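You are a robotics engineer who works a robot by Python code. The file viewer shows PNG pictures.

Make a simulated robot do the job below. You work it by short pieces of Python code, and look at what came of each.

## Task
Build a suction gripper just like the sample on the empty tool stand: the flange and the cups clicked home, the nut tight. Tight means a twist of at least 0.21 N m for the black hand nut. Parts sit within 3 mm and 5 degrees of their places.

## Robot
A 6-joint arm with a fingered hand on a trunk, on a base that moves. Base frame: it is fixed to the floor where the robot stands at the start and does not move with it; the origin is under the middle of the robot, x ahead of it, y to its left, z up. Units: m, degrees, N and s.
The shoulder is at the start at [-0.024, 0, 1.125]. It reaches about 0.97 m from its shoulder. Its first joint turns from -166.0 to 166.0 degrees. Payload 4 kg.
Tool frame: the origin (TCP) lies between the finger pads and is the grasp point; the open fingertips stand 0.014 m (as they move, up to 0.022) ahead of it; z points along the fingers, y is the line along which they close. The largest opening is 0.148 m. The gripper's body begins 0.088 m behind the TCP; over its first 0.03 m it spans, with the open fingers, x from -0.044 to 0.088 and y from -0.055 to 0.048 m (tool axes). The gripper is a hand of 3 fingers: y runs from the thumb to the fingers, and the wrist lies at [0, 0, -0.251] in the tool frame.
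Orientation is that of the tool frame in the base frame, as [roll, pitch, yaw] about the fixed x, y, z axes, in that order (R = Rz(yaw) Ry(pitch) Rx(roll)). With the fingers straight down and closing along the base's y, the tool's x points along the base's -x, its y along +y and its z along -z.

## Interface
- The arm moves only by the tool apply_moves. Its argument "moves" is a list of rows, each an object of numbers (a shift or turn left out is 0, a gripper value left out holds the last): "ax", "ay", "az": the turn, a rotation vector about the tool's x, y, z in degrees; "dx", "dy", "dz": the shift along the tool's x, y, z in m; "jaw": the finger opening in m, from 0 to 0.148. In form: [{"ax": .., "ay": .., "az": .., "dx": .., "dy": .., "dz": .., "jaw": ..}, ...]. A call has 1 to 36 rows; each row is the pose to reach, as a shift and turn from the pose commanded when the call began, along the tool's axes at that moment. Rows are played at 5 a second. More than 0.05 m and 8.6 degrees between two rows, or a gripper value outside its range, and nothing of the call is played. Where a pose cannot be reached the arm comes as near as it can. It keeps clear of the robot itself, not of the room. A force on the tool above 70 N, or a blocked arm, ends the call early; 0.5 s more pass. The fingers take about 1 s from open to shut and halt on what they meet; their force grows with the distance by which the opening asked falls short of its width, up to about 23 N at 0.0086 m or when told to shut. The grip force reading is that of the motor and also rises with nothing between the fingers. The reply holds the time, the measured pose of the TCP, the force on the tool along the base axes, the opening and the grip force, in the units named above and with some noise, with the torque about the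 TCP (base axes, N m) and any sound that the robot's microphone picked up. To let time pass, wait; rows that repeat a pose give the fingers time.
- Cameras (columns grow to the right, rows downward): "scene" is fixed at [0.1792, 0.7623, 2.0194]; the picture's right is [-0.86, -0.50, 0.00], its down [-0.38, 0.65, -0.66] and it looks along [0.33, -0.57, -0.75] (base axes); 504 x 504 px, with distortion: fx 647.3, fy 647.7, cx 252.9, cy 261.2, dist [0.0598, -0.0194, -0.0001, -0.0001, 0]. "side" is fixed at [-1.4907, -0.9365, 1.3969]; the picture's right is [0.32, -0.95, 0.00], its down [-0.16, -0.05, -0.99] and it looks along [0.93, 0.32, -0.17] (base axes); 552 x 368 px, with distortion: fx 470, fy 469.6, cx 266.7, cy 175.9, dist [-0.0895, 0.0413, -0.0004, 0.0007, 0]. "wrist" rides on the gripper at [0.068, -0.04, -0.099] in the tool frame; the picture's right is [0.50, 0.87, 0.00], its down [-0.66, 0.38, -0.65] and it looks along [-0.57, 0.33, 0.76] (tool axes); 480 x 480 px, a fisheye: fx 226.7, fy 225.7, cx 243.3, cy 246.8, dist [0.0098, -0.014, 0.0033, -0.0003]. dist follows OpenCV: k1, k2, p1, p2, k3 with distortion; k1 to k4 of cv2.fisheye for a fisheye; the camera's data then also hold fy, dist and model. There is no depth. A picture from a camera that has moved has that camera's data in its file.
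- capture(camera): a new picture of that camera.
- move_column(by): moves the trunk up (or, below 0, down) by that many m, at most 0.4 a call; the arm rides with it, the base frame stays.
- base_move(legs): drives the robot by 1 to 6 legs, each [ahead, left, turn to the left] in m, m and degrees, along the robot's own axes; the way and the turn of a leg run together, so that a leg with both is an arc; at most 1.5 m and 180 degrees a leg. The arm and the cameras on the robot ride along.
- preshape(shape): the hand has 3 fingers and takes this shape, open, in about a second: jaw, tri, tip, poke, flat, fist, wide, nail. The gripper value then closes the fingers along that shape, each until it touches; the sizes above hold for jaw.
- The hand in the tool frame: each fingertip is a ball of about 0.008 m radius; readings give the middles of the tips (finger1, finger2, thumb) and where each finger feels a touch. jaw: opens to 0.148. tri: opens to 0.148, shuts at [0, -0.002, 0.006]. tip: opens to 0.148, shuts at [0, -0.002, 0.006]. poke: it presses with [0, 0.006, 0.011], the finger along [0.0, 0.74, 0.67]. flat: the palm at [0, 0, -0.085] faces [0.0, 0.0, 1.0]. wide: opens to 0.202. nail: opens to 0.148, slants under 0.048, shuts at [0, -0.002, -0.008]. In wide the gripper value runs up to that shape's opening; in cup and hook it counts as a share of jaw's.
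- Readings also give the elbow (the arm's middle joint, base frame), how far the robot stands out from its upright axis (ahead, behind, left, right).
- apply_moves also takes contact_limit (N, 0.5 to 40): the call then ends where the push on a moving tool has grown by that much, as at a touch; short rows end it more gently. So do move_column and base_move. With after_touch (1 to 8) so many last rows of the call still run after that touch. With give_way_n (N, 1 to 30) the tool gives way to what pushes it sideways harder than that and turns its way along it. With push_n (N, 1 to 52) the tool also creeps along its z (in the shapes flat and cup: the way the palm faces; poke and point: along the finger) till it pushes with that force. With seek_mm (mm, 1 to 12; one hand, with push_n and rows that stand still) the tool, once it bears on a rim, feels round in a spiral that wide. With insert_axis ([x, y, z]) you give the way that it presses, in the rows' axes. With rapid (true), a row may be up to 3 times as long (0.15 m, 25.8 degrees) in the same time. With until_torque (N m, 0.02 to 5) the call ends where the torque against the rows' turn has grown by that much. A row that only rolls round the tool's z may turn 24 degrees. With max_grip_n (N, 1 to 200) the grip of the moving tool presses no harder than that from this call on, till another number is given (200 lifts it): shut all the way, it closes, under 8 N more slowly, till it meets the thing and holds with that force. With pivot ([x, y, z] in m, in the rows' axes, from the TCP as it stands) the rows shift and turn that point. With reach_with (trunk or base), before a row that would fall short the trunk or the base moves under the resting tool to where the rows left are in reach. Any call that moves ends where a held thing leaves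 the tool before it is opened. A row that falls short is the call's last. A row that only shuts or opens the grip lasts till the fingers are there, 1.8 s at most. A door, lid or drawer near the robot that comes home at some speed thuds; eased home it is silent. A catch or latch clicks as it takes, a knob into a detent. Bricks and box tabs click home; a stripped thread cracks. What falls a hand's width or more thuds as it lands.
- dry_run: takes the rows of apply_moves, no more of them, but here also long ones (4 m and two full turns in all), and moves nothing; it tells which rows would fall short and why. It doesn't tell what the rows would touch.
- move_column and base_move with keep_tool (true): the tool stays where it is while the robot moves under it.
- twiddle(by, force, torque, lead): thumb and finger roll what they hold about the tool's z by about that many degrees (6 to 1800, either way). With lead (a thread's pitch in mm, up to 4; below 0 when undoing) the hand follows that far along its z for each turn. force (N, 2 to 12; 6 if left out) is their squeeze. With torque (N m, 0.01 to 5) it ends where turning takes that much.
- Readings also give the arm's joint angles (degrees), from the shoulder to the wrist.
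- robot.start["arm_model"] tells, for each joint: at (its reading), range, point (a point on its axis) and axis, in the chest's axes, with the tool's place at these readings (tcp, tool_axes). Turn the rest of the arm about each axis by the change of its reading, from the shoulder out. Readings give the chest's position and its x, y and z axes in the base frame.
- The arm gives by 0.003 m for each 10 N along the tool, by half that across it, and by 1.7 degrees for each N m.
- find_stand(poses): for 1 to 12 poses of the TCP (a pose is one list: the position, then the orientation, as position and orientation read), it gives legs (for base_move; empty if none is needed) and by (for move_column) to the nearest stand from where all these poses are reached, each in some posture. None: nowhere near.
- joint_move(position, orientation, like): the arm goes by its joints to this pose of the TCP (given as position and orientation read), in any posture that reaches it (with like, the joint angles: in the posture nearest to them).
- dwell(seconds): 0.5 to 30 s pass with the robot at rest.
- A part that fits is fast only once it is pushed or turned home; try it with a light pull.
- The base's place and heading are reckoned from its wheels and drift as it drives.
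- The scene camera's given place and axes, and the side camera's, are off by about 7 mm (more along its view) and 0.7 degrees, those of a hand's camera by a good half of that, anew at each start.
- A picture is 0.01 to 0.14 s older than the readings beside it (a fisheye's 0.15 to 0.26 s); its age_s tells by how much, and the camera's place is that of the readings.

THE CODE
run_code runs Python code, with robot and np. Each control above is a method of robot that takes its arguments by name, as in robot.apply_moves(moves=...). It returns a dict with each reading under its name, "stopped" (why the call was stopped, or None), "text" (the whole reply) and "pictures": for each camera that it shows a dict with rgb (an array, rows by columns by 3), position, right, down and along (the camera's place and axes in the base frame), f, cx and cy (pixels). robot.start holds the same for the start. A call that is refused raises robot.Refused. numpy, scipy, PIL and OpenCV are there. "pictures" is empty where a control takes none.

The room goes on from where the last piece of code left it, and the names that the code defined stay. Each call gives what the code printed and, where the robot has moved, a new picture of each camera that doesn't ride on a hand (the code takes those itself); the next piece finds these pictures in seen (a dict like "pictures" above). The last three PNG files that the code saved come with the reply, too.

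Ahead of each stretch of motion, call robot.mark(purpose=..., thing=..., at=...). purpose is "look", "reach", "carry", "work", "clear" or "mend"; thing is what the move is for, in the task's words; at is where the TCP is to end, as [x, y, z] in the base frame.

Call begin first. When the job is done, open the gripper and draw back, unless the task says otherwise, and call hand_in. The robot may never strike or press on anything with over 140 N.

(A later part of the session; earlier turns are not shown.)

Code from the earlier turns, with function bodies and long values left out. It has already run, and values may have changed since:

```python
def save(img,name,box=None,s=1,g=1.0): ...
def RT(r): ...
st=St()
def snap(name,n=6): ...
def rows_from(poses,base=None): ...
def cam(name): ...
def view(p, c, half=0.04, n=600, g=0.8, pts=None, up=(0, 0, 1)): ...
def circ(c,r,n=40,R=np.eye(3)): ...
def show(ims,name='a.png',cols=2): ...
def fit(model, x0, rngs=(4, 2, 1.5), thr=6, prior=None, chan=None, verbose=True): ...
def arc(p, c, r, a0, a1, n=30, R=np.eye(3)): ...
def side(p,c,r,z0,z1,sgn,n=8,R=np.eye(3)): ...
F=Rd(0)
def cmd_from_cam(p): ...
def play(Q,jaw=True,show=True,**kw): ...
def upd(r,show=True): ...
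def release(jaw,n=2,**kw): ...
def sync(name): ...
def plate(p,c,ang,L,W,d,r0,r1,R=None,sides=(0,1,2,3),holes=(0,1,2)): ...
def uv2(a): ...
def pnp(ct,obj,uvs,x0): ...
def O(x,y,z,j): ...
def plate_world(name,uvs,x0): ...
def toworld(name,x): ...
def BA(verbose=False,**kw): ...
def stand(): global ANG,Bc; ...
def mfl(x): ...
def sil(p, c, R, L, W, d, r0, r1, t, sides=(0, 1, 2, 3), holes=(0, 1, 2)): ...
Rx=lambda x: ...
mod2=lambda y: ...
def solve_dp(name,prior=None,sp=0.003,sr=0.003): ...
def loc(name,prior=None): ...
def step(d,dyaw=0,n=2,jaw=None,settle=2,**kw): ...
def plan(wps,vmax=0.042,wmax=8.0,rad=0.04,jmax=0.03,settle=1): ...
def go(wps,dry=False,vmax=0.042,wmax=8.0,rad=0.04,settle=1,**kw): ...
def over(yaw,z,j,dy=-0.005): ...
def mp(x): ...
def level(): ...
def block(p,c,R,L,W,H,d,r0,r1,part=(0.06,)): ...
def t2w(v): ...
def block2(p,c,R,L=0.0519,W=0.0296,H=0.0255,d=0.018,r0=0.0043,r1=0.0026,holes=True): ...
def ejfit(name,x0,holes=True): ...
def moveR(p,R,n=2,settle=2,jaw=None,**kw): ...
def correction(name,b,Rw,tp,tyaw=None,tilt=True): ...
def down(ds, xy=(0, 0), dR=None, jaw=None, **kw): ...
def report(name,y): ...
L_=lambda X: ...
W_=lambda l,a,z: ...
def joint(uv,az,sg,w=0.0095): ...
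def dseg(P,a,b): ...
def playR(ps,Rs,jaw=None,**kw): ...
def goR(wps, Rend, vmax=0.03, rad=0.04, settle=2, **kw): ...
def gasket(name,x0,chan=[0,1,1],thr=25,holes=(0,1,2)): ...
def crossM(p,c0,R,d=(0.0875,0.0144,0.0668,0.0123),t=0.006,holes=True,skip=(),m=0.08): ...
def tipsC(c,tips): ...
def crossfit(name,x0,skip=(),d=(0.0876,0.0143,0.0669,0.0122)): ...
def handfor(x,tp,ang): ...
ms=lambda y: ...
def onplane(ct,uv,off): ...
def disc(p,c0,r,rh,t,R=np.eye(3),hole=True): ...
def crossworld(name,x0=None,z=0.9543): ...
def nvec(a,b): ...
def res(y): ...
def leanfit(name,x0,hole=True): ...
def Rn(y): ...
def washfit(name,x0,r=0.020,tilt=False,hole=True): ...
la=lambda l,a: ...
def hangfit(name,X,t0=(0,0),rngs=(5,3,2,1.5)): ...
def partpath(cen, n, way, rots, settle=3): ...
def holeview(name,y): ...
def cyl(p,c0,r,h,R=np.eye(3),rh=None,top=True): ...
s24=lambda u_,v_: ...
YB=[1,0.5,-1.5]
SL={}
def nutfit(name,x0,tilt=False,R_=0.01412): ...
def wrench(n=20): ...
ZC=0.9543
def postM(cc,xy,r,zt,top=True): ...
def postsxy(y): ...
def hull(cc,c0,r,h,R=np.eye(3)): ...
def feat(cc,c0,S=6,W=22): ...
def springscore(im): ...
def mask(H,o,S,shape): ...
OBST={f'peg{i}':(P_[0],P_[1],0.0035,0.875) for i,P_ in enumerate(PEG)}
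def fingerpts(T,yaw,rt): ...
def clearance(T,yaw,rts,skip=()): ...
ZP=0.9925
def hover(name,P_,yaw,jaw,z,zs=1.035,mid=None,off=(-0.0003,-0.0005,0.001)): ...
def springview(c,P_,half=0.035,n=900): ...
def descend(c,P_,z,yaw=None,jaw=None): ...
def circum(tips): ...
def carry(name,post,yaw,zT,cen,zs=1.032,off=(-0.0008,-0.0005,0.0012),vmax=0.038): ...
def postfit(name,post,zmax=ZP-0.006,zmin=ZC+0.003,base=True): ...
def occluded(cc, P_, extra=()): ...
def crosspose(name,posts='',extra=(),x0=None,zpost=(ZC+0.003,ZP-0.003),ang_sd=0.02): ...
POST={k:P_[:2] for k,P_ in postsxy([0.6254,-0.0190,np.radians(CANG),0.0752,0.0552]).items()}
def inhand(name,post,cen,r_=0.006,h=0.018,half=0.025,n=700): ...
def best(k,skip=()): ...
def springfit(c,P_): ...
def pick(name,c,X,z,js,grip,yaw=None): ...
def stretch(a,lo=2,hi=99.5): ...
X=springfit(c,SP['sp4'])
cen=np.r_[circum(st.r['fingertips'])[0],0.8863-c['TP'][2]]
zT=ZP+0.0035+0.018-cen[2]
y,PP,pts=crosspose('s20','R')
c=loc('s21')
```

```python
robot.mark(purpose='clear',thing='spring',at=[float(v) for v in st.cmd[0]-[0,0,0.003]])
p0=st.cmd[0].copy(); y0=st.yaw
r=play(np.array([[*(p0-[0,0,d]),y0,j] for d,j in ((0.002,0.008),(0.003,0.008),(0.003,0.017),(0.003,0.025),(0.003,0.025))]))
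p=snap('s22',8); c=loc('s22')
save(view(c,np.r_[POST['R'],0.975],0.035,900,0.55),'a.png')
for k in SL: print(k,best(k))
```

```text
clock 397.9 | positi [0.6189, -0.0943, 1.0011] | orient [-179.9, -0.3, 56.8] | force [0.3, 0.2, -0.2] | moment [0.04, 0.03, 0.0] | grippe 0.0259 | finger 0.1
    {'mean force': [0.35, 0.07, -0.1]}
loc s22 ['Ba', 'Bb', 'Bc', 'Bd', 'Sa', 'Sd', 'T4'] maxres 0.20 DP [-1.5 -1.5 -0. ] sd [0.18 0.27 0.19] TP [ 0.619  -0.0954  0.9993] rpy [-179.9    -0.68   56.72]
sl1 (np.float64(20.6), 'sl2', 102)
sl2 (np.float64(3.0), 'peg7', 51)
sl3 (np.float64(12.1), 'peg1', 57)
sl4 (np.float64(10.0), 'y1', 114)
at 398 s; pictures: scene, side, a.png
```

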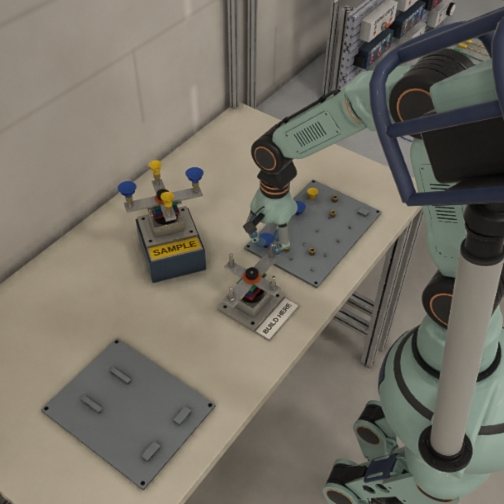

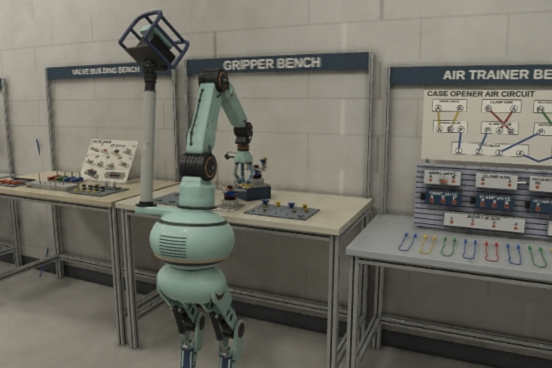

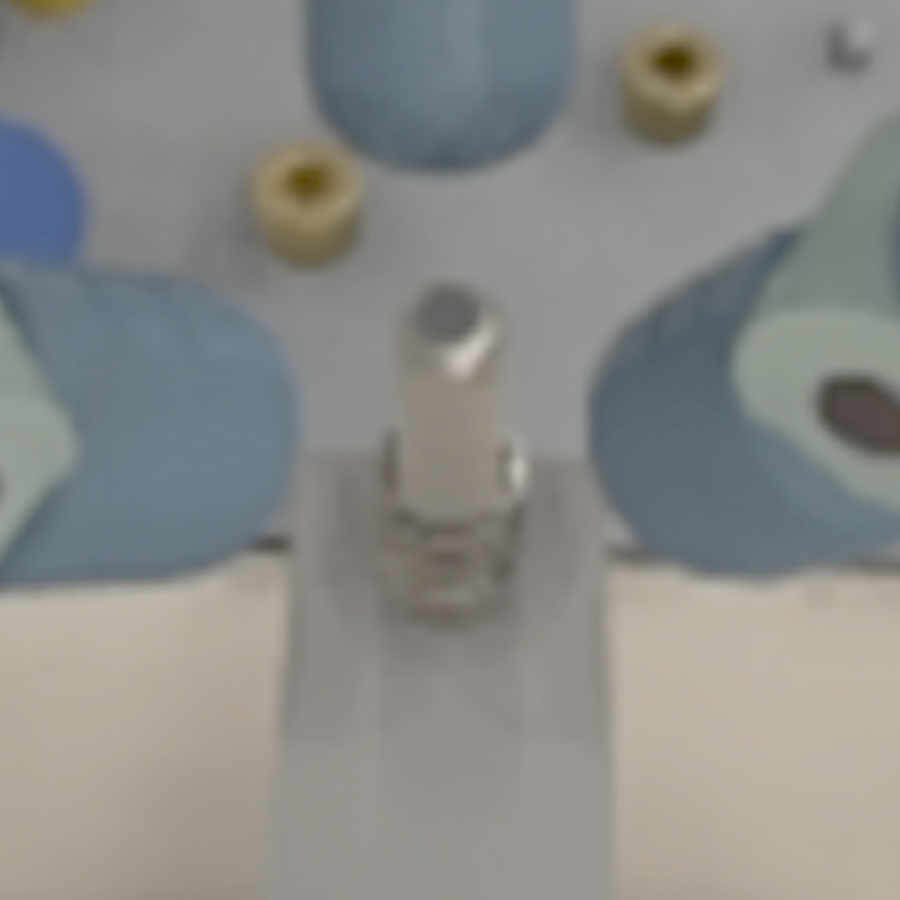

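```python
def sleevefit(c,P_,occl=True):
    def mod(x):
        t=np.array([x[0],x[1],P_[2]])
        return [arc(c,t,0.0076,100,260,20),arc(c,t-[0,0,0.012],0.0076,-60,60,16),side(c,t,0.0076,-0.010,-0.002,1,5),side(c,t,0.0076,-0.010,-0.002,-1,5)]
    x=fit(mod,P_[:2],rngs=(4,2,1.5),thr=4,chan=YB); print('sleeve seen - map',((x-P_[:2])*1e3).round(2)); return np.r_[x,P_[2]]
def sleeveview(c,P_,half=0.035,n=900): return view(c,P_-[0,0,0.006],half,n,0.6,np.vstack([circ(P_,0.0076,28),circ(P_,0.0043,16),circ(P_-[0,0,0.012],0.0076,28)]))
robot.mark(purpose='reach',thing='sleeve',at=[float(SL['sl2'][0]),float(SL['sl2'][1]),0.8828])
c=hover('v1',SL['sl2'],51,jaw=0.025,z=0.903,zs=1.026)
X=sleevefit(c,SL['sl2']); save(sleeveview(c,X,0.045),'a.png')
```

```text
clock 400.8 | positi [0.5885, -0.3645, 0.9036] | orient [179.8, -0.3, 51.3] | force [0.2, 0.4, 0.1] | moment [0.0, 0.04, 0.01] | grippe 0.0259 | finger 0.0
    {'mean force': [0.27, 0.16, 0.03]}
loc v1 ['T3'] maxres 0.00 DP [ 0.4  0.3 -0.7] sd [1.47 1.98 1.81] TP [ 0.5888 -0.3645  0.902 ] rpy [179.89  -0.24  51.3 ]
fit n 46 med|r| 0.21 inl 0.8 [ 0.5879 -0.3625]
sleeve seen - map [-0.16  0.48]
at 401 s; pictures: scene, side, a.png
```

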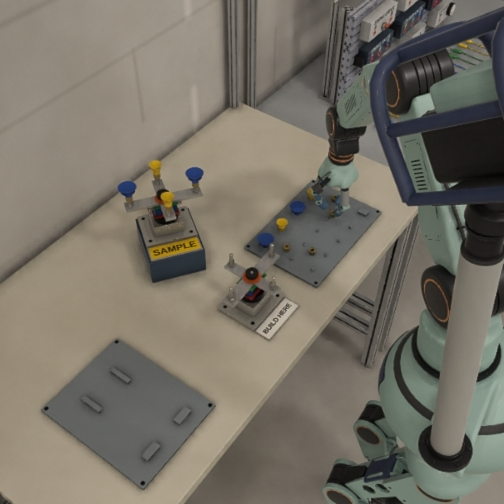

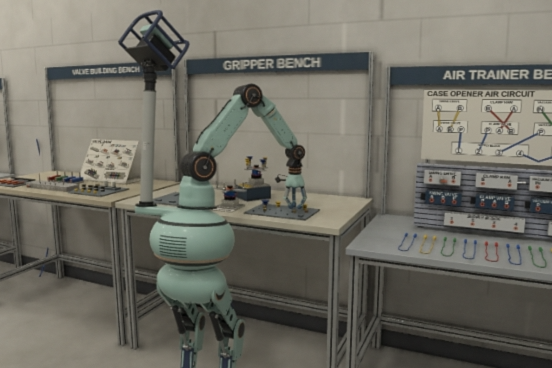

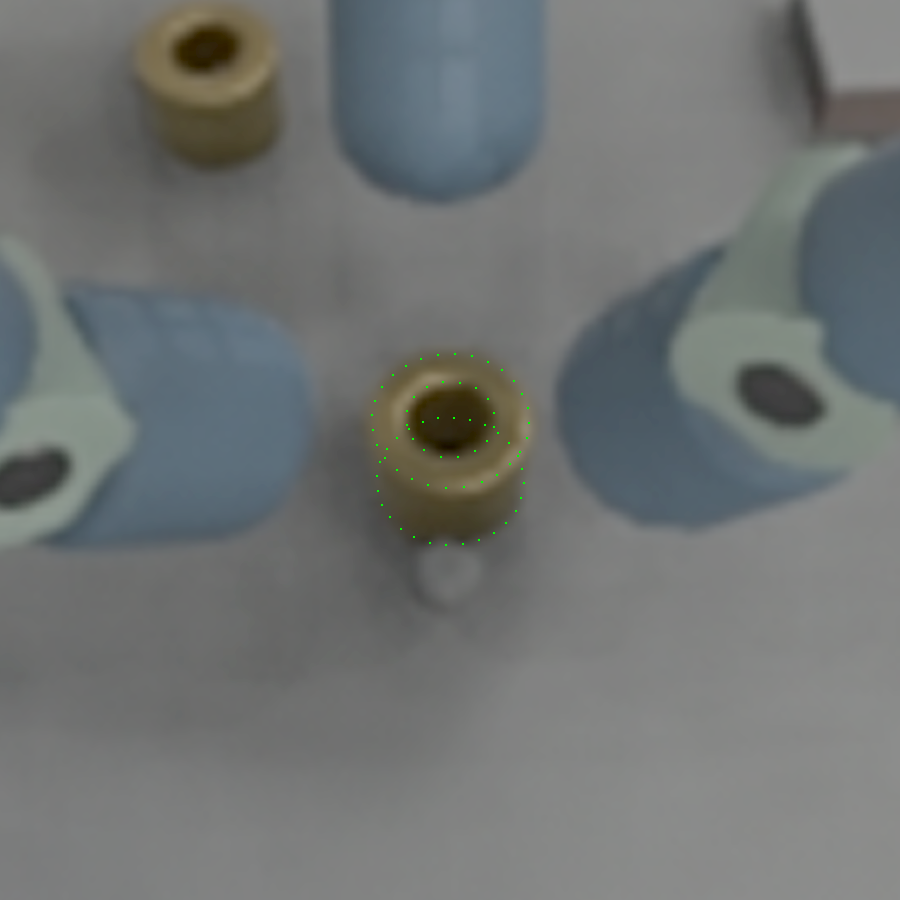

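```python
c,ok=pick('v2',c,X,z=0.8828,js=(0.021,0.017,0.013,0.009,0.009,0.009),grip=4,yaw=None)
cen=np.r_[circum(st.r['fingertips'])[0],0.8803-c['TP'][2]]; print(cen)
save(sleeveview(c,np.r_[(c['TP']+c['TR']@F@cen)],0.03),'a.png')
```

```text
clock 403.9 | positi [0.5881, -0.3632, 0.8858] | orient [179.9, -0.2, 50.7] | force [-1.0, 0.1, -0.7] | moment [-0.04, 0.01, 0.0] | grippe 0.0154 | finger 4.7
    {'mean force': [-0.1, -0.14, -0.2], 'touch': [[0.0067, 0.0037, 0.0046], [-0.0059, 0.005, 0.0049], [0.0007, -0.0076, 0.0047]]}
(array([-0.0002,  0.0003]), np.float64(0.013953990302005274), np.float64(-0.004933333333333334))
no landmarks in v2
[-0.0002  0.0003 -0.0033]
at 404 s; pictures: scene, side, a.png
```

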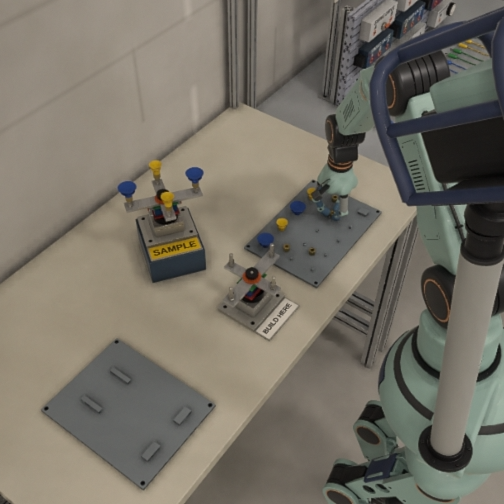

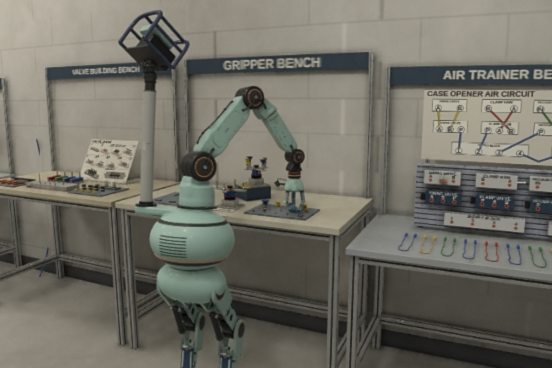

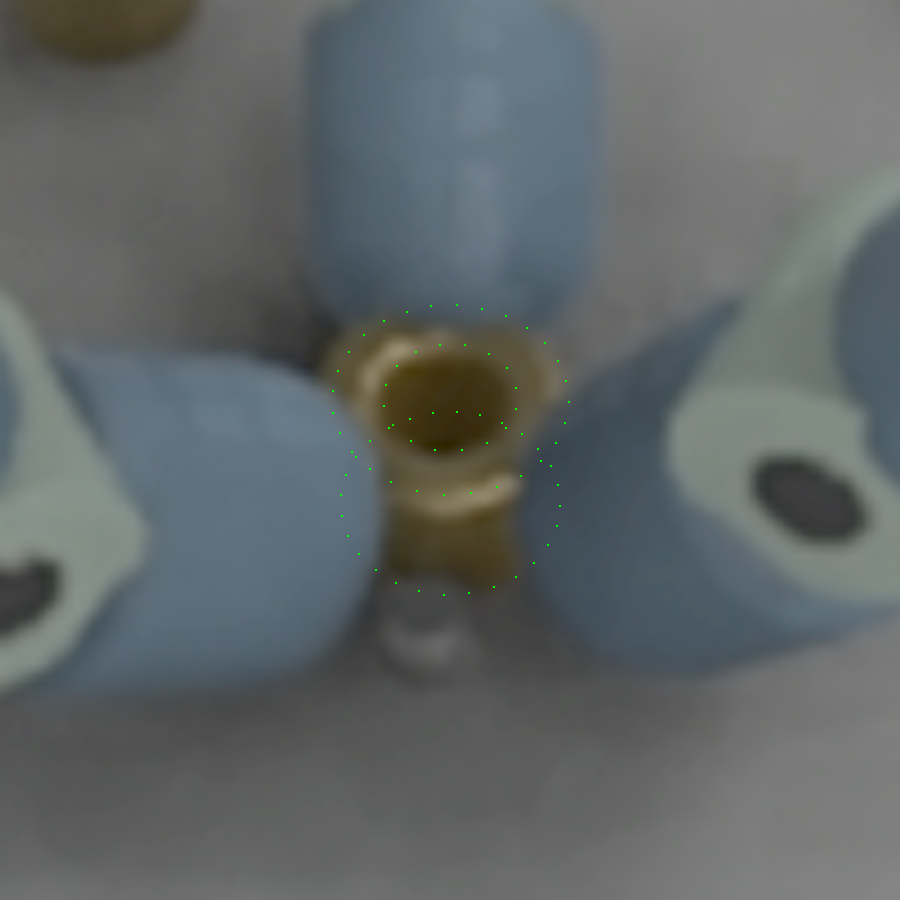

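```python
print(st.cmd[0])
robot.mark(purpose='reach',thing='sleeve',at=[float(v) for v in st.cmd[0]-[0,0,0.0022]])
p0=st.cmd[0].copy(); y0=st.yaw
r=play(np.array([[*(p0-[0,0,d]),y0,j] for d,j in ((0,0.020),(0.0012,0.020),(0.0024,0.020),(0.0024,0.016),(0.0024,0.012),(0.0024,0.009),(0.0024,0.009),(0.0024,0.009))]),max_grip_n=4)
p=snap('v3',8); c=loc('v3'); print(circum(r['fingertips']),c['TP'])
cen=np.r_[circum(st.r['fingertips'])[0],0.8803-c['TP'][2]]; print(cen)
save(sleeveview(c,np.r_[(c['TP']+c['TR']@F@cen)],0.03),'a.png')
```

```text
[ 0.5876 -0.3621  0.8848]
clock 406.4 | positi [0.5876, -0.3622, 0.8824] | orient [179.9, -0.2, 50.7] | force [-0.9, -0.2, 0.3] | moment [-0.01, 0.02, 0.01] | grippe 0.0169 | finger 4.4
    {'mean force': [-0.26, 0.15, 0.93], 'touch': [[0.0065, 0.0039, 0.0048], [-0.0062, 0.005, 0.0046], [0.0003, -0.0106, 0.0085]]}
no landmarks in v3
(array([-0.    ,  0.0001]), np.float64(0.014228501655087461), np.float64(-0.004266666666666666)) [ 0.5879 -0.3623  0.8813]
[-0.      0.0001 -0.001 ]
at 406 s; pictures: scene, side, a.png
```

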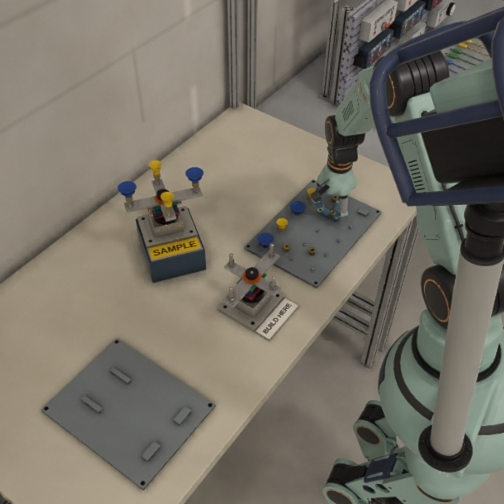

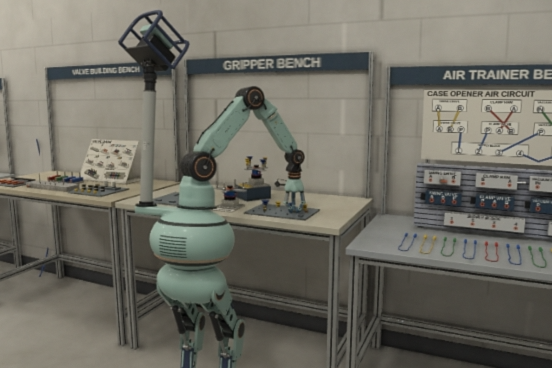

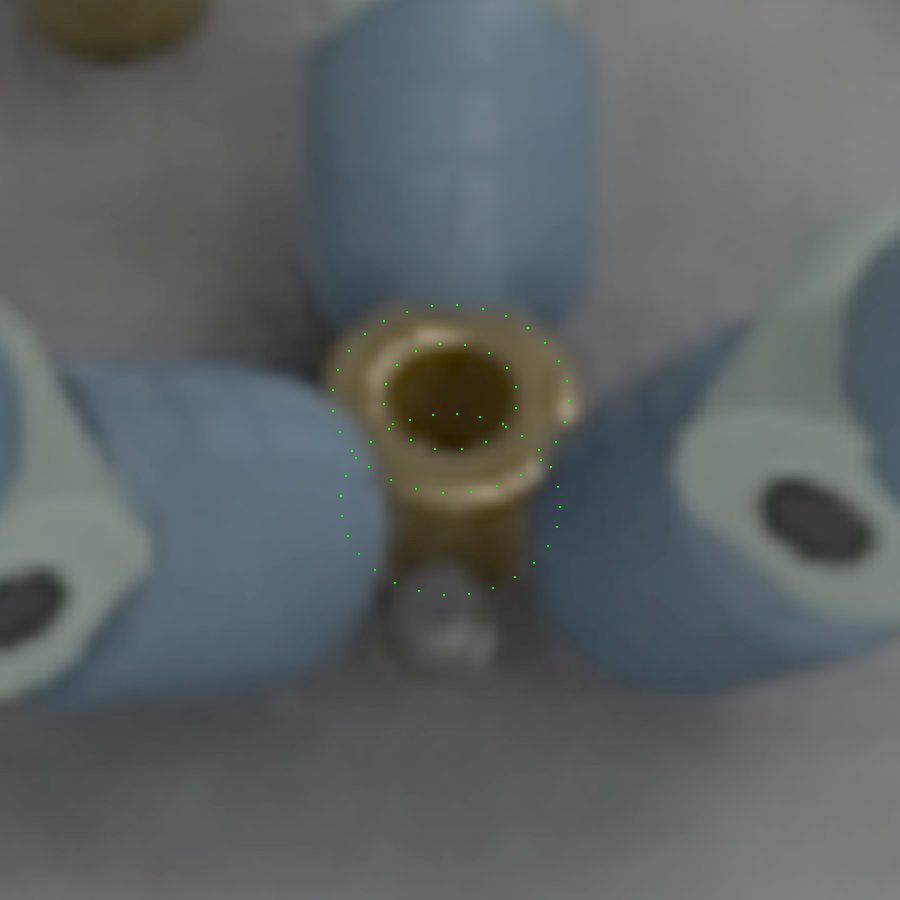

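```python
del OBST['sl2']
cen[2]=-0.0013
POST['L']=np.array([0.6323,0.0557]); POST['F']=np.array([0.6803,-0.0245])
zT=ZP+0.003+0.012-cen[2]
robot.mark(purpose='carry',thing='sleeve',at=[float(POST['L'][0]),float(POST['L'][1]),float(zT-0.012)])
c=carry('v4','L',55,zT,cen,zs=1.030,off=(-0.0008,-0.0003,0.0012))
y,PP,pts=crosspose('v4','L')
print(PP)
show([inhand('v4','L',cen,0.0076,0.012),view(cam('v4'),np.r_[0.63,0.04,ZC],0.07,700,0.6,pts)])
```

```text
clock 410.5 | positi [0.6326, 0.0545, 1.01] | orient [-180.0, -0.2, 55.0] | force [-0.5, 0.7, 0.0] | moment [0.01, 0.01, 0.02] | grippe 0.0171 | finger 3.9
    {'mean force': [-0.32, -0.03, -0.15], 'touch': [[0.007, 0.0039, 0.0047], [-0.0066, 0.0057, 0.0051], [0.0011, -0.0074, 0.0049]]}
loc v4 ['Bb', 'Bc', 'Sa', 'Sb', 'Sc'] maxres 0.13 DP [-0.6  0.3 -0.3] sd [0.33 0.36 0.46] TP [0.6317 0.055  1.009 ] rpy [179.97  -0.24  54.88]
fit n 69 med|r| 0.28 inl 0.68 [ 0.6253 -0.0197  1.4764]
cross [-0.08 -0.88] 84.59
{'L': array([0.6324, 0.0552]), 'R': array([ 0.6182, -0.0945]), 'F': array([ 0.6803, -0.0249]), 'N': array([ 0.5704, -0.0145])}
part - post [-0.68 -0.63] bottom z 0.9957
at 411 s; pictures: scene, side, a.png
```

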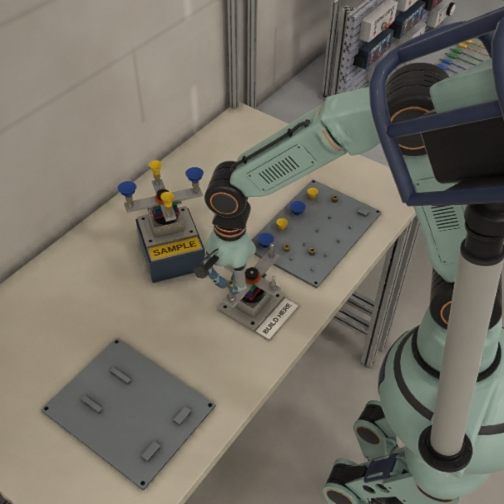

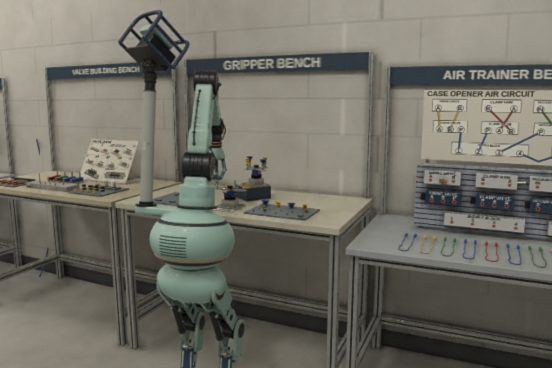

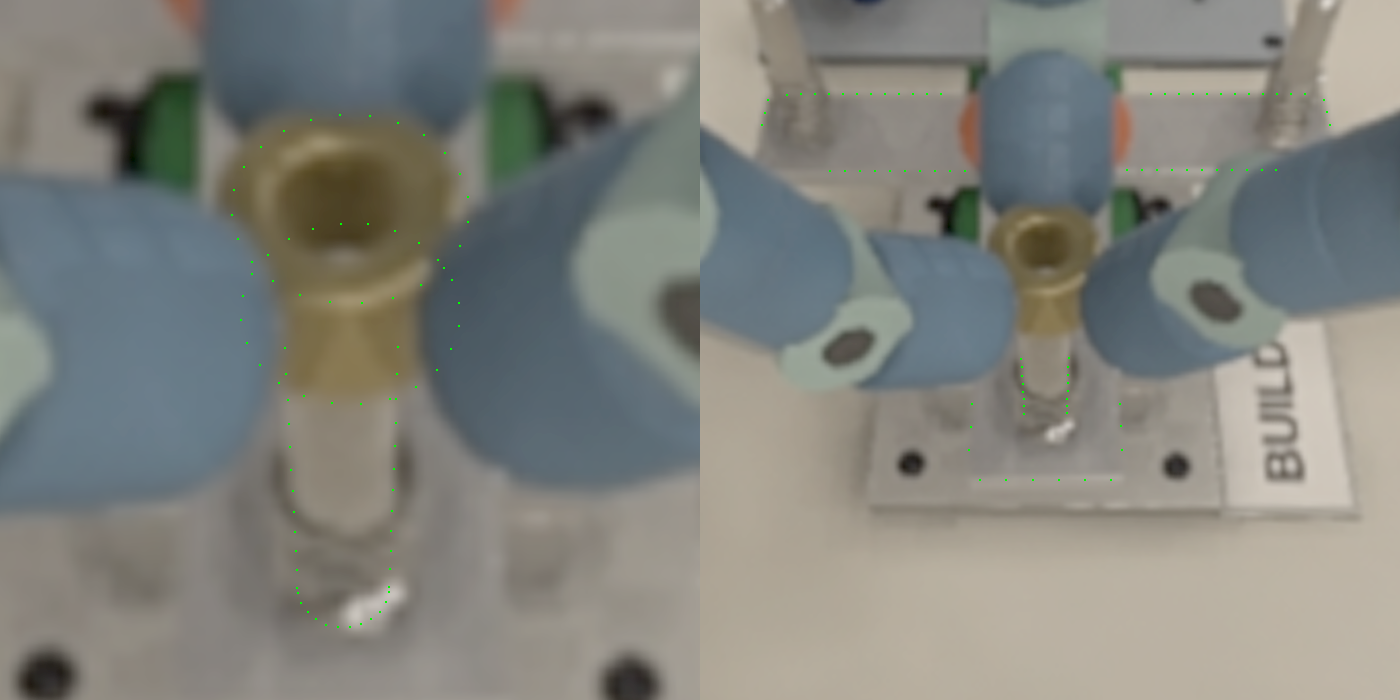

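```python
POST['L']=np.array([0.6324,0.0553])
r=down([0.002,0.004,0.006,0.009,0.012,0.015,0.017,0.017],(0.0,0.0),contact_limit=2.5)
p=snap('v5',8); c=loc('v5')
save(inhand('v5','L',cen,0.0076,0.012,n=900),'a.png')
```

```text
clock 413.0 | positi [0.633, 0.0548, 0.9989] | orient [179.9, -0.3, 55.1] | force [1.4, 0.3, 5.9] | moment [0.03, 0.07, 0.02] | grippe 0.0104 | finger 4.3
   STOP: stopped in row 8: the force on the tool changed by as much as was asked; the commanded pose now lies on the row's line, as far along as the tool got
PICTURE CHANGED during capture 37.92592592592594
loc v5 ['Bb', 'Bc', 'Sa', 'Sb', 'Sc', 'Sd'] maxres 0.25 DP [ 0.3  1.3 -0.1] sd [0.31 0.31 0.44] TP [0.6322 0.0548 0.9983] rpy [179.96  -0.36  54.85]
part - post [-0.27 -0.45] bottom z 0.985
at 413 s; pictures: scene, side, a.png
```

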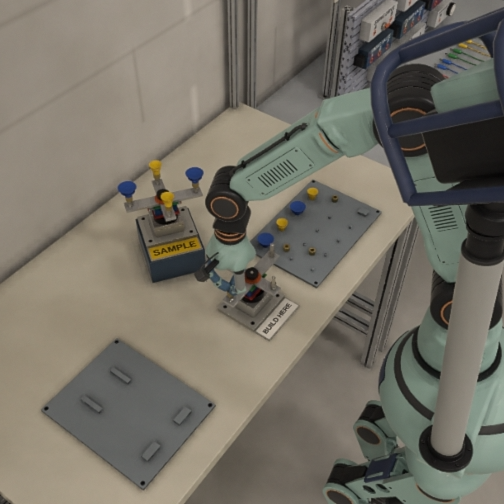

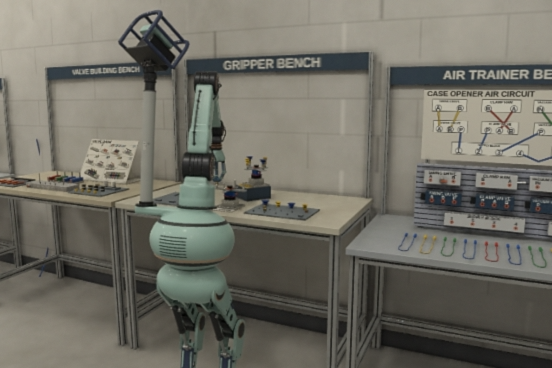

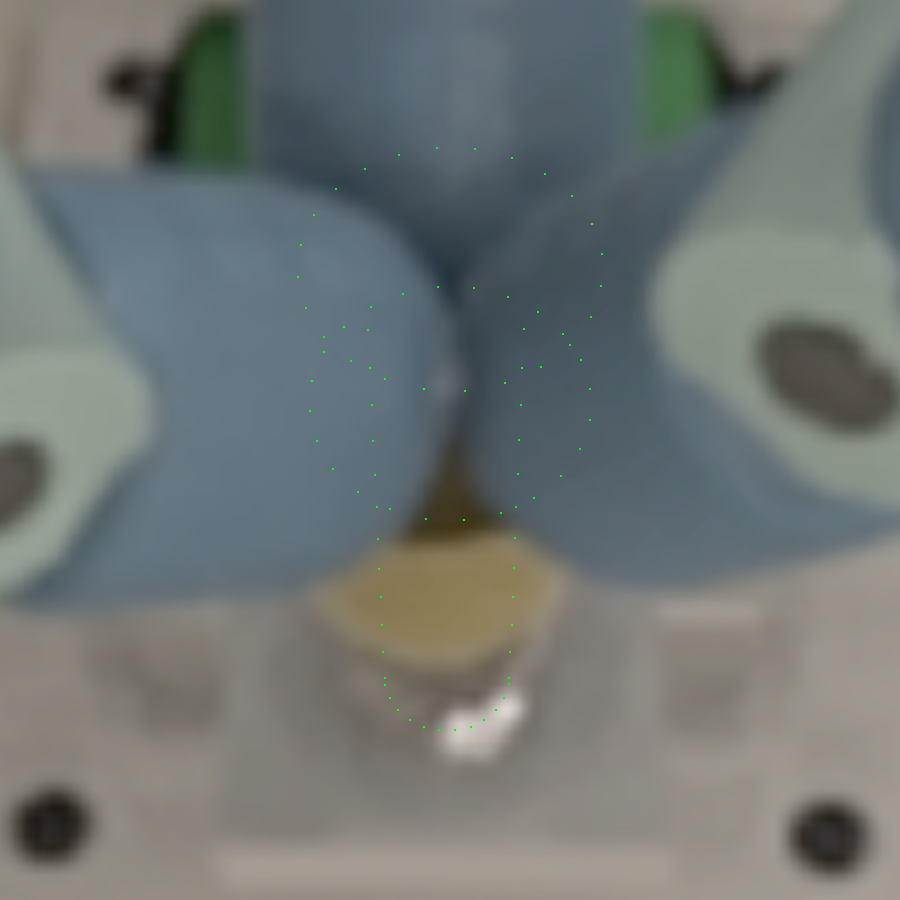

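```python
robot.mark(purpose='clear',thing='sleeve',at=[float(v) for v in st.cmd[0]+[0,0,0.008]])
p0=st.cmd[0].copy(); y0=st.yaw; print(p0,st.jaw)
r=play(np.array([[*(p0+[0,0,d]),y0,j] for d,j in ((0.003,0.016),(0.007,0.025),(0.008,0.025))]))
p=snap('v6',8); c=loc('v6')
def seatview(c,post,half=0.035,n=900):
    P_=POST[post]; return view(c,np.r_[P_,0.977],half,n,0.55,np.vstack([circ(np.r_[P_,0.9843],0.0076,28),arc(c,np.r_[P_,0.9723],0.0076,-80,80,14)[1],circ(np.r_[P_,ZP],0.003,12)]))
save(seatview(c,'L'),'a.png')
```

```text
[0.6316 0.0554 0.9997] 0.009
clock 414.3 | positi [0.6321, 0.0539, 1.0013] | orient [-180.0, -0.2, 55.1] | force [-0.3, 0.1, 0.2] | moment [-0.01, 0.0, 0.0] | grippe 0.0245 | finger 0.1
loc v6 ['Bb', 'Bc', 'Sa', 'Sb', 'Sd'] maxres 0.10 DP [-0.7  0.8 -1.8] sd [0.34 0.32 0.45] TP [0.6322 0.0547 1.0007] rpy [179.98  -0.33  54.92]
at 414 s; pictures: scene, side, a.png
```

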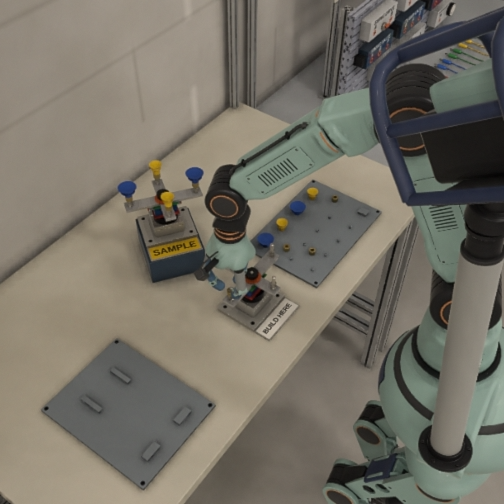

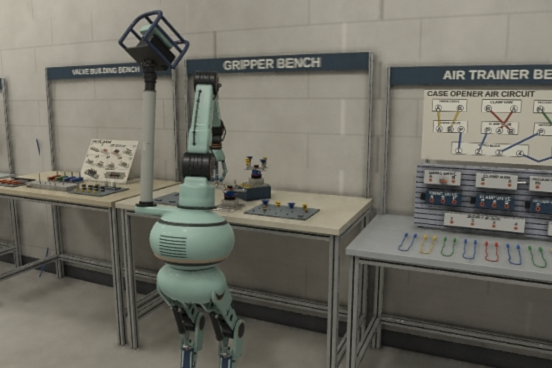

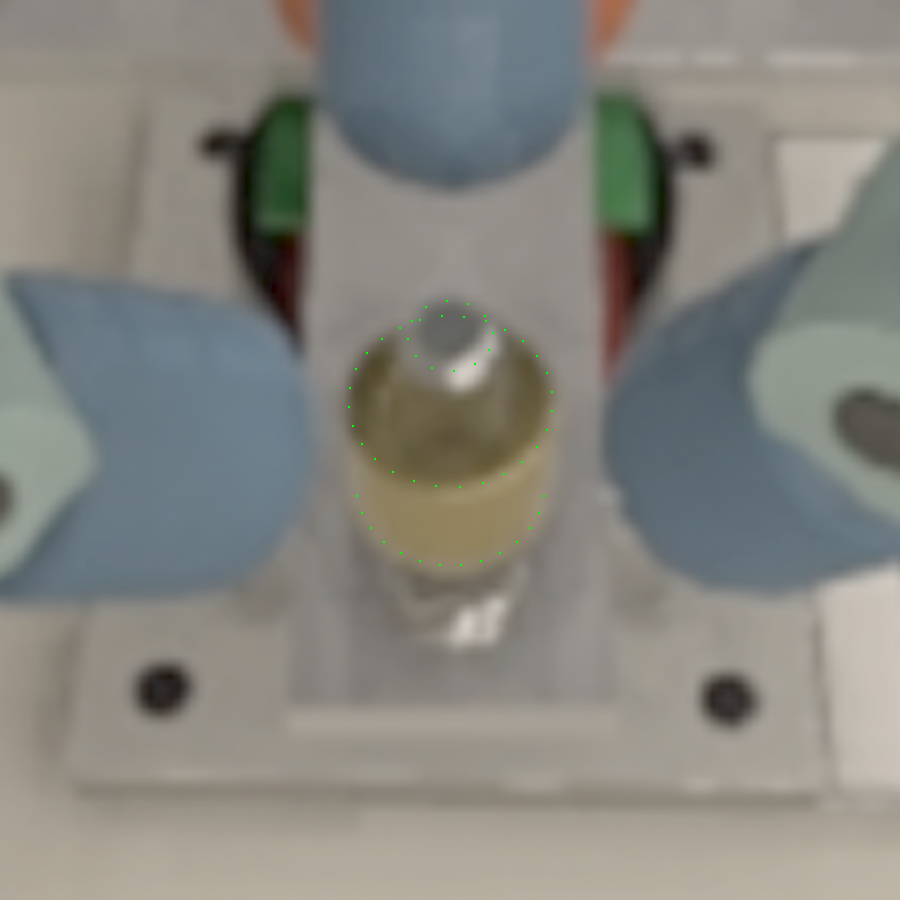

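```python
import re
st.cmd=(np.r_[st.cmd[0][:2],1.0010],st.cmd[1])
def down(ds,xy=(0,0),dR=None,jaw=None,**kw):
    p0,R0=st.cmd; R=R0 if dR is None else dR@R0; P=np.array([p0+[xy[0],xy[1],-d] for d in ds])
    r=robot.apply_moves(moves=rows_from([(q,R,jaw) for q in P]),**kw); upd(r); st.cmd=(P[-1],R)
    if r['stopped']:
        m=re.search(r'row (\d+)',r['stopped'])
        if "on the row's line" in r['stopped'] and m:
            k=int(m.group(1))-1; zs=np.r_[p0[2],P[:,2]]; st.cmd=(np.r_[P[k][:2],np.clip(r['position'][2],min(zs[k],zs[k+1]),max(zs[k],zs[k+1]))],R)
        else: st.cmd=RT(r)
    return r
robot.mark(purpose='reach',thing='sleeve',at=[float(SL['sl3'][0]),float(SL['sl3'][1]),0.882])
c=hover('v7',SL['sl3'],57,jaw=0.026,z=0.903,zs=1.026)
X=sleevefit(c,SL['sl3']); save(sleeveview(c,X,0.045),'a.png'); print(st.cmd[0])
```

```text
clock 417.2 | positi [0.5744, -0.2201, 0.9043] | orient [180.0, -0.3, 56.8] | force [0.2, 0.9, -0.2] | moment [-0.01, 0.01, 0.02] | grippe 0.0256 | finger 0.0
    {'mean force': [-0.23, -0.08, 0.23]}
loc v7 ['T1', 'T4'] maxres 0.03 DP [ 0.5  1.7 -1. ] sd [0.29 0.13 0.35] TP [ 0.5749 -0.2198  0.9026] rpy [180.    -0.3   56.54]
fit n 46 med|r| 0.32 inl 0.85 [ 0.5742 -0.2203]
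sleeve seen - map [-0.13 -0.44]
[ 0.5744 -0.2206  0.904 ]
at 417 s; pictures: scene, side, a.png
```

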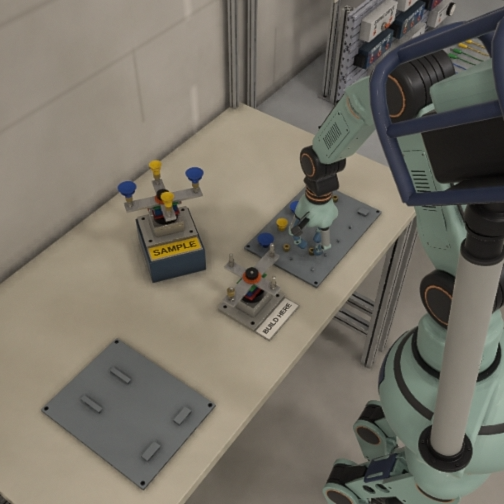

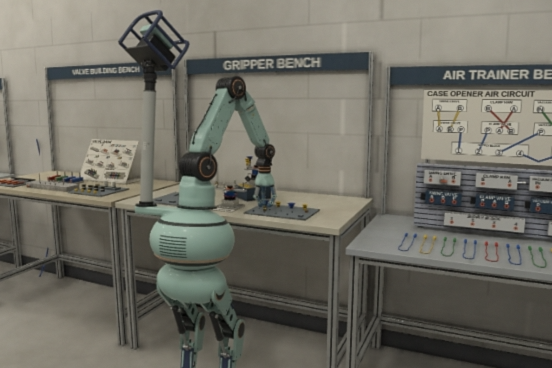

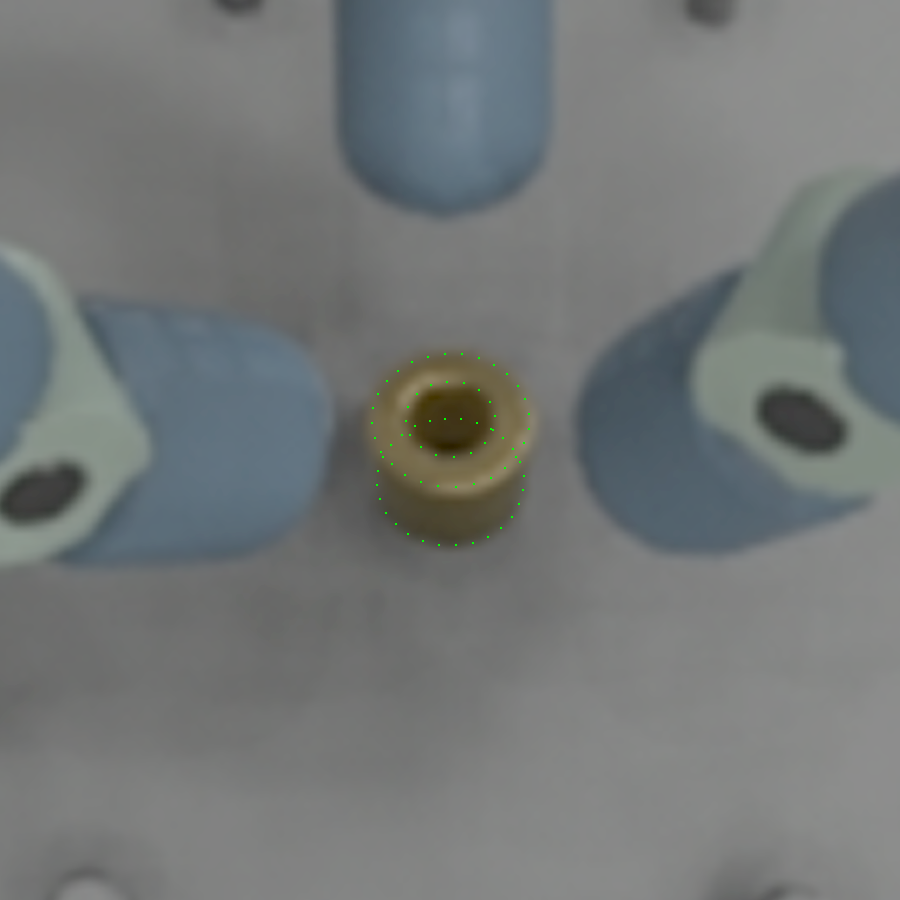

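```python
c,ok=pick('v8',c,X,z=0.8811,js=(0.022,0.018,0.015,0.013,0.013,0.013),grip=4,yaw=None)
cen=np.r_[circum(st.r['fingertips'])[0],0.8803-c['TP'][2]]; print(cen)
save(sleeveview(c,np.r_[(c['TP']+c['TR']@F@cen)],0.03),'a.png')
```

```text
clock 420.6 | positi [0.5749, -0.2208, 0.8836] | orient [180.0, -0.3, 56.8] | force [-0.2, 0.0, -0.4] | moment [-0.02, 0.02, 0.03] | grippe 0.0184 | finger 3.9
    {'mean force': [0.04, -0.28, 0.23], 'touch': [[0.0058, 0.0029, 0.0053], [-0.0068, 0.0016, 0.0052], [0.0002, -0.0093, 0.0056]]}
(array([-0.001 ,  0.0019]), np.float64(0.014077541251444748), np.float64(-0.004899999999999999))
loc v8 ['T4'] maxres 0.00 DP [-0.7  0.9  0.4] sd [1.34 0.19 2.71] TP [ 0.5752 -0.2206  0.8823] rpy [179.87  -0.26  56.68]
[-0.001   0.0019 -0.002 ]
at 421 s; pictures: scene, side, a.png
```

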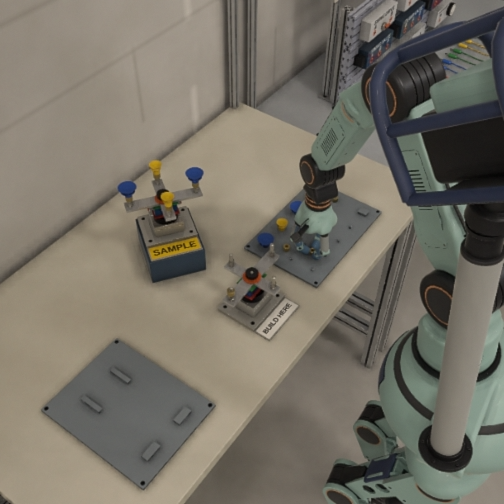

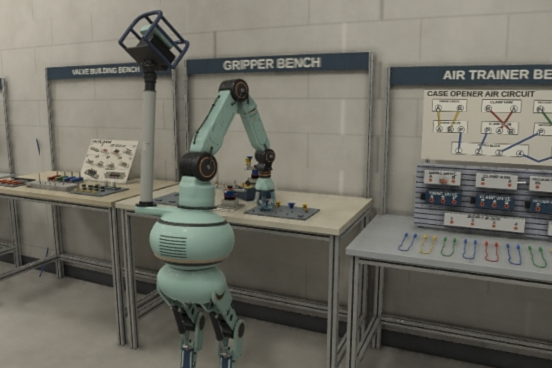

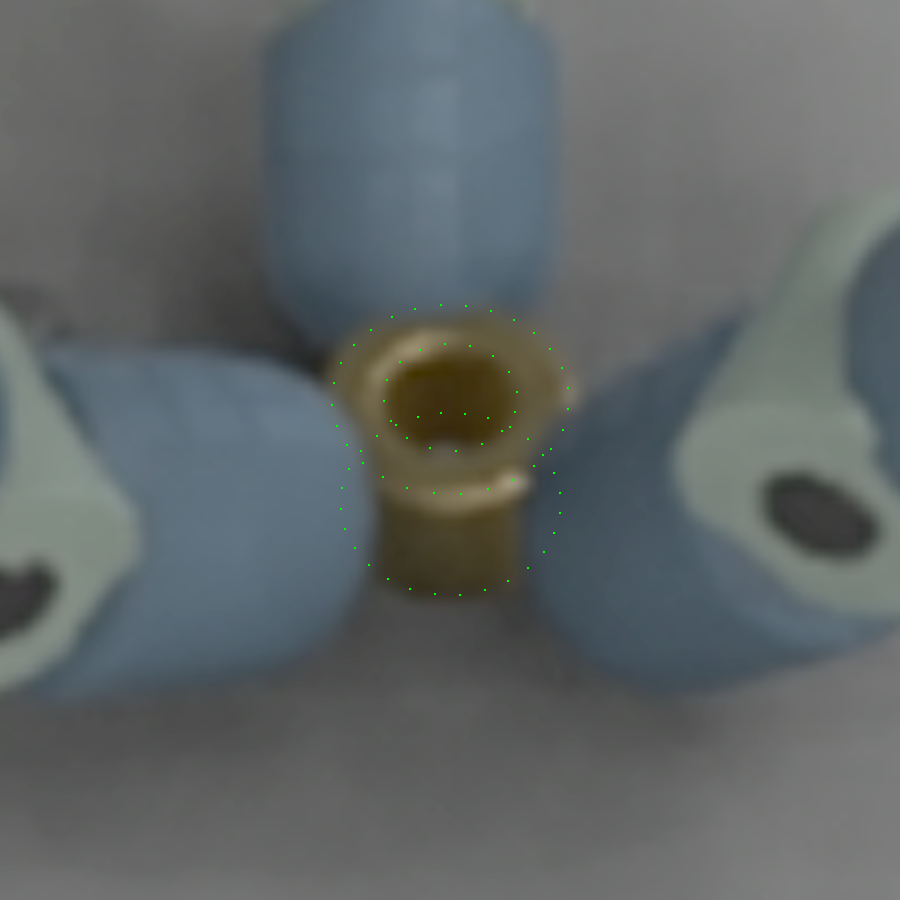

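```python
del OBST['sl3']
POST['F']=np.array([0.6803,-0.0247])
zT=ZP+0.003+0.012-cen[2]
robot.mark(purpose='carry',thing='sleeve',at=[float(POST['F'][0]),float(POST['F'][1]),float(zT-0.011)])
c=carry('v9','F',80,zT,cen,zs=1.030,off=(-0.0005,0.0,0.0012))
y,PP,pts=crosspose('v9','F')
print(PP)
def sleevehand(name,cen):
    c=cam(name); cw=c['TP']+c['TR']@F@cen
    def mod(x):
        t=np.array([x[0],x[1],cw[2]])
        return [arc(c,t,0.0076,105,255,24),arc(c,t-[0,0,0.012],0.0076,-30,30,10)]
    x=fit(mod,cw[:2],rngs=(3,2,1.5),thr=4,chan=YB); return np.r_[x,cw[2]]
sw=sleevehand('v9',cen); print('sleeve-post',(sw[:2]-PP['F'])*1e3)
show([inhand('v9','F',cen,0.0076,0.012),view(cam('v9'),np.r_[0.66,-0.02,ZC],0.07,700,0.6,pts)])
```

```text
clock 423.9 | positi [0.6827, -0.0235, 1.0115] | orient [-180.0, -0.5, 79.9] | force [-0.4, 0.1, -0.6] | moment [-0.03, 0.01, -0.03] | grippe 0.0179 | finger 4.3
    {'mean force': [-0.2, 0.52, -0.26], 'touch': [[0.0063, 0.002, 0.0049], [-0.0073, 0.0016, 0.0047], [0.0002, -0.0085, 0.0051]]}
loc v9 ['Bb', 'Bc', 'Sb', 'T4'] maxres 0.39 DP [ 0.   0.8 -1.1] sd [0.37 0.33 0.24] TP [ 0.6832 -0.0237  1.0101] rpy [179.67  -0.4   79.82]
fit n 91 med|r| 0.25 inl 0.65 [ 0.6253 -0.0189  1.4763]
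cross [-0.1  -0.14] 84.59
{'L': array([0.6324, 0.0559]), 'R': array([ 0.6182, -0.0938]), 'F': array([ 0.6803, -0.0241]), 'N': array([ 0.5703, -0.0137])}
fit n 21 med|r| 0.19 inl 0.76 [ 0.681  -0.0242]
sleeve-post [ 0.7312 -0.0348]
part - post [0.89 0.33] bottom z 0.9962
at 424 s; pictures: scene, side, a.png
```

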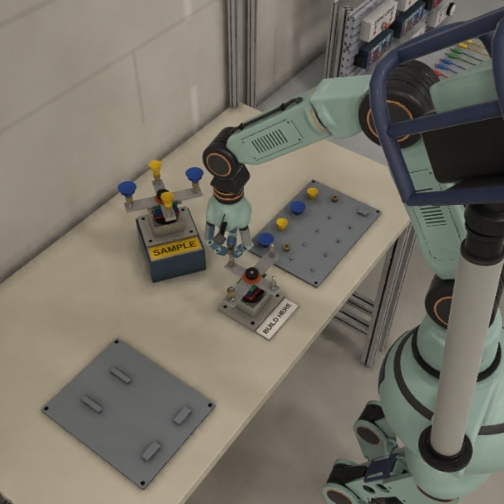

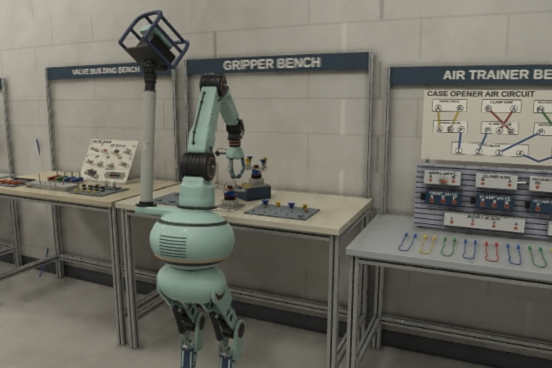

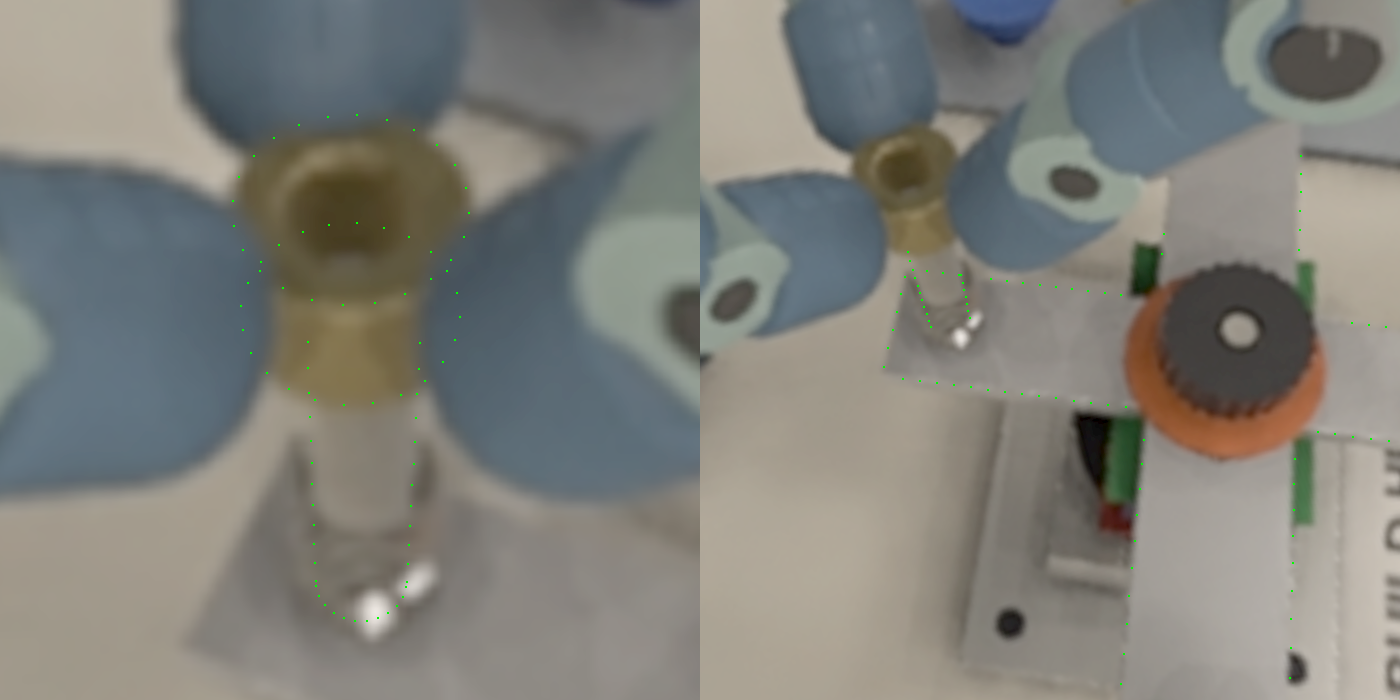

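```python
POST['F']=np.array([0.6803,-0.0243])
r=down([0.0008,0.002,0.004,0.006,0.008,0.010,0.011],(-0.0008,-0.0001),contact_limit=2.5)
p=snap('v10',8); c=loc('v10')
save(inhand('v10','F',cen,0.0076,0.012,n=900),'a.png')
```

```text
clock 425.7 | positi [0.6823, -0.0254, 0.9999] | orient [-180.0, -0.5, 79.9] | force [0.1, 0.7, -0.4] | moment [-0.05, 0.0, -0.02] | grippe 0.0175 | finger 4.1
    {'touch': [[0.0054, 0.0018, 0.0041], [-0.0065, 0.0021, 0.0041], [-0.0007, -0.0098, 0.004]]}
loc v10 ['Bb', 'Bc', 'Sb', 'T4'] maxres 0.82 DP [-0.4  0.2 -0.7] sd [0.39 0.37 0.26] TP [ 0.6821 -0.0243  0.9998] rpy [179.59  -0.34  79.78]
part - post [-0.21 -0.6 ] bottom z 0.9858
at 426 s; pictures: scene, side, a.png
```

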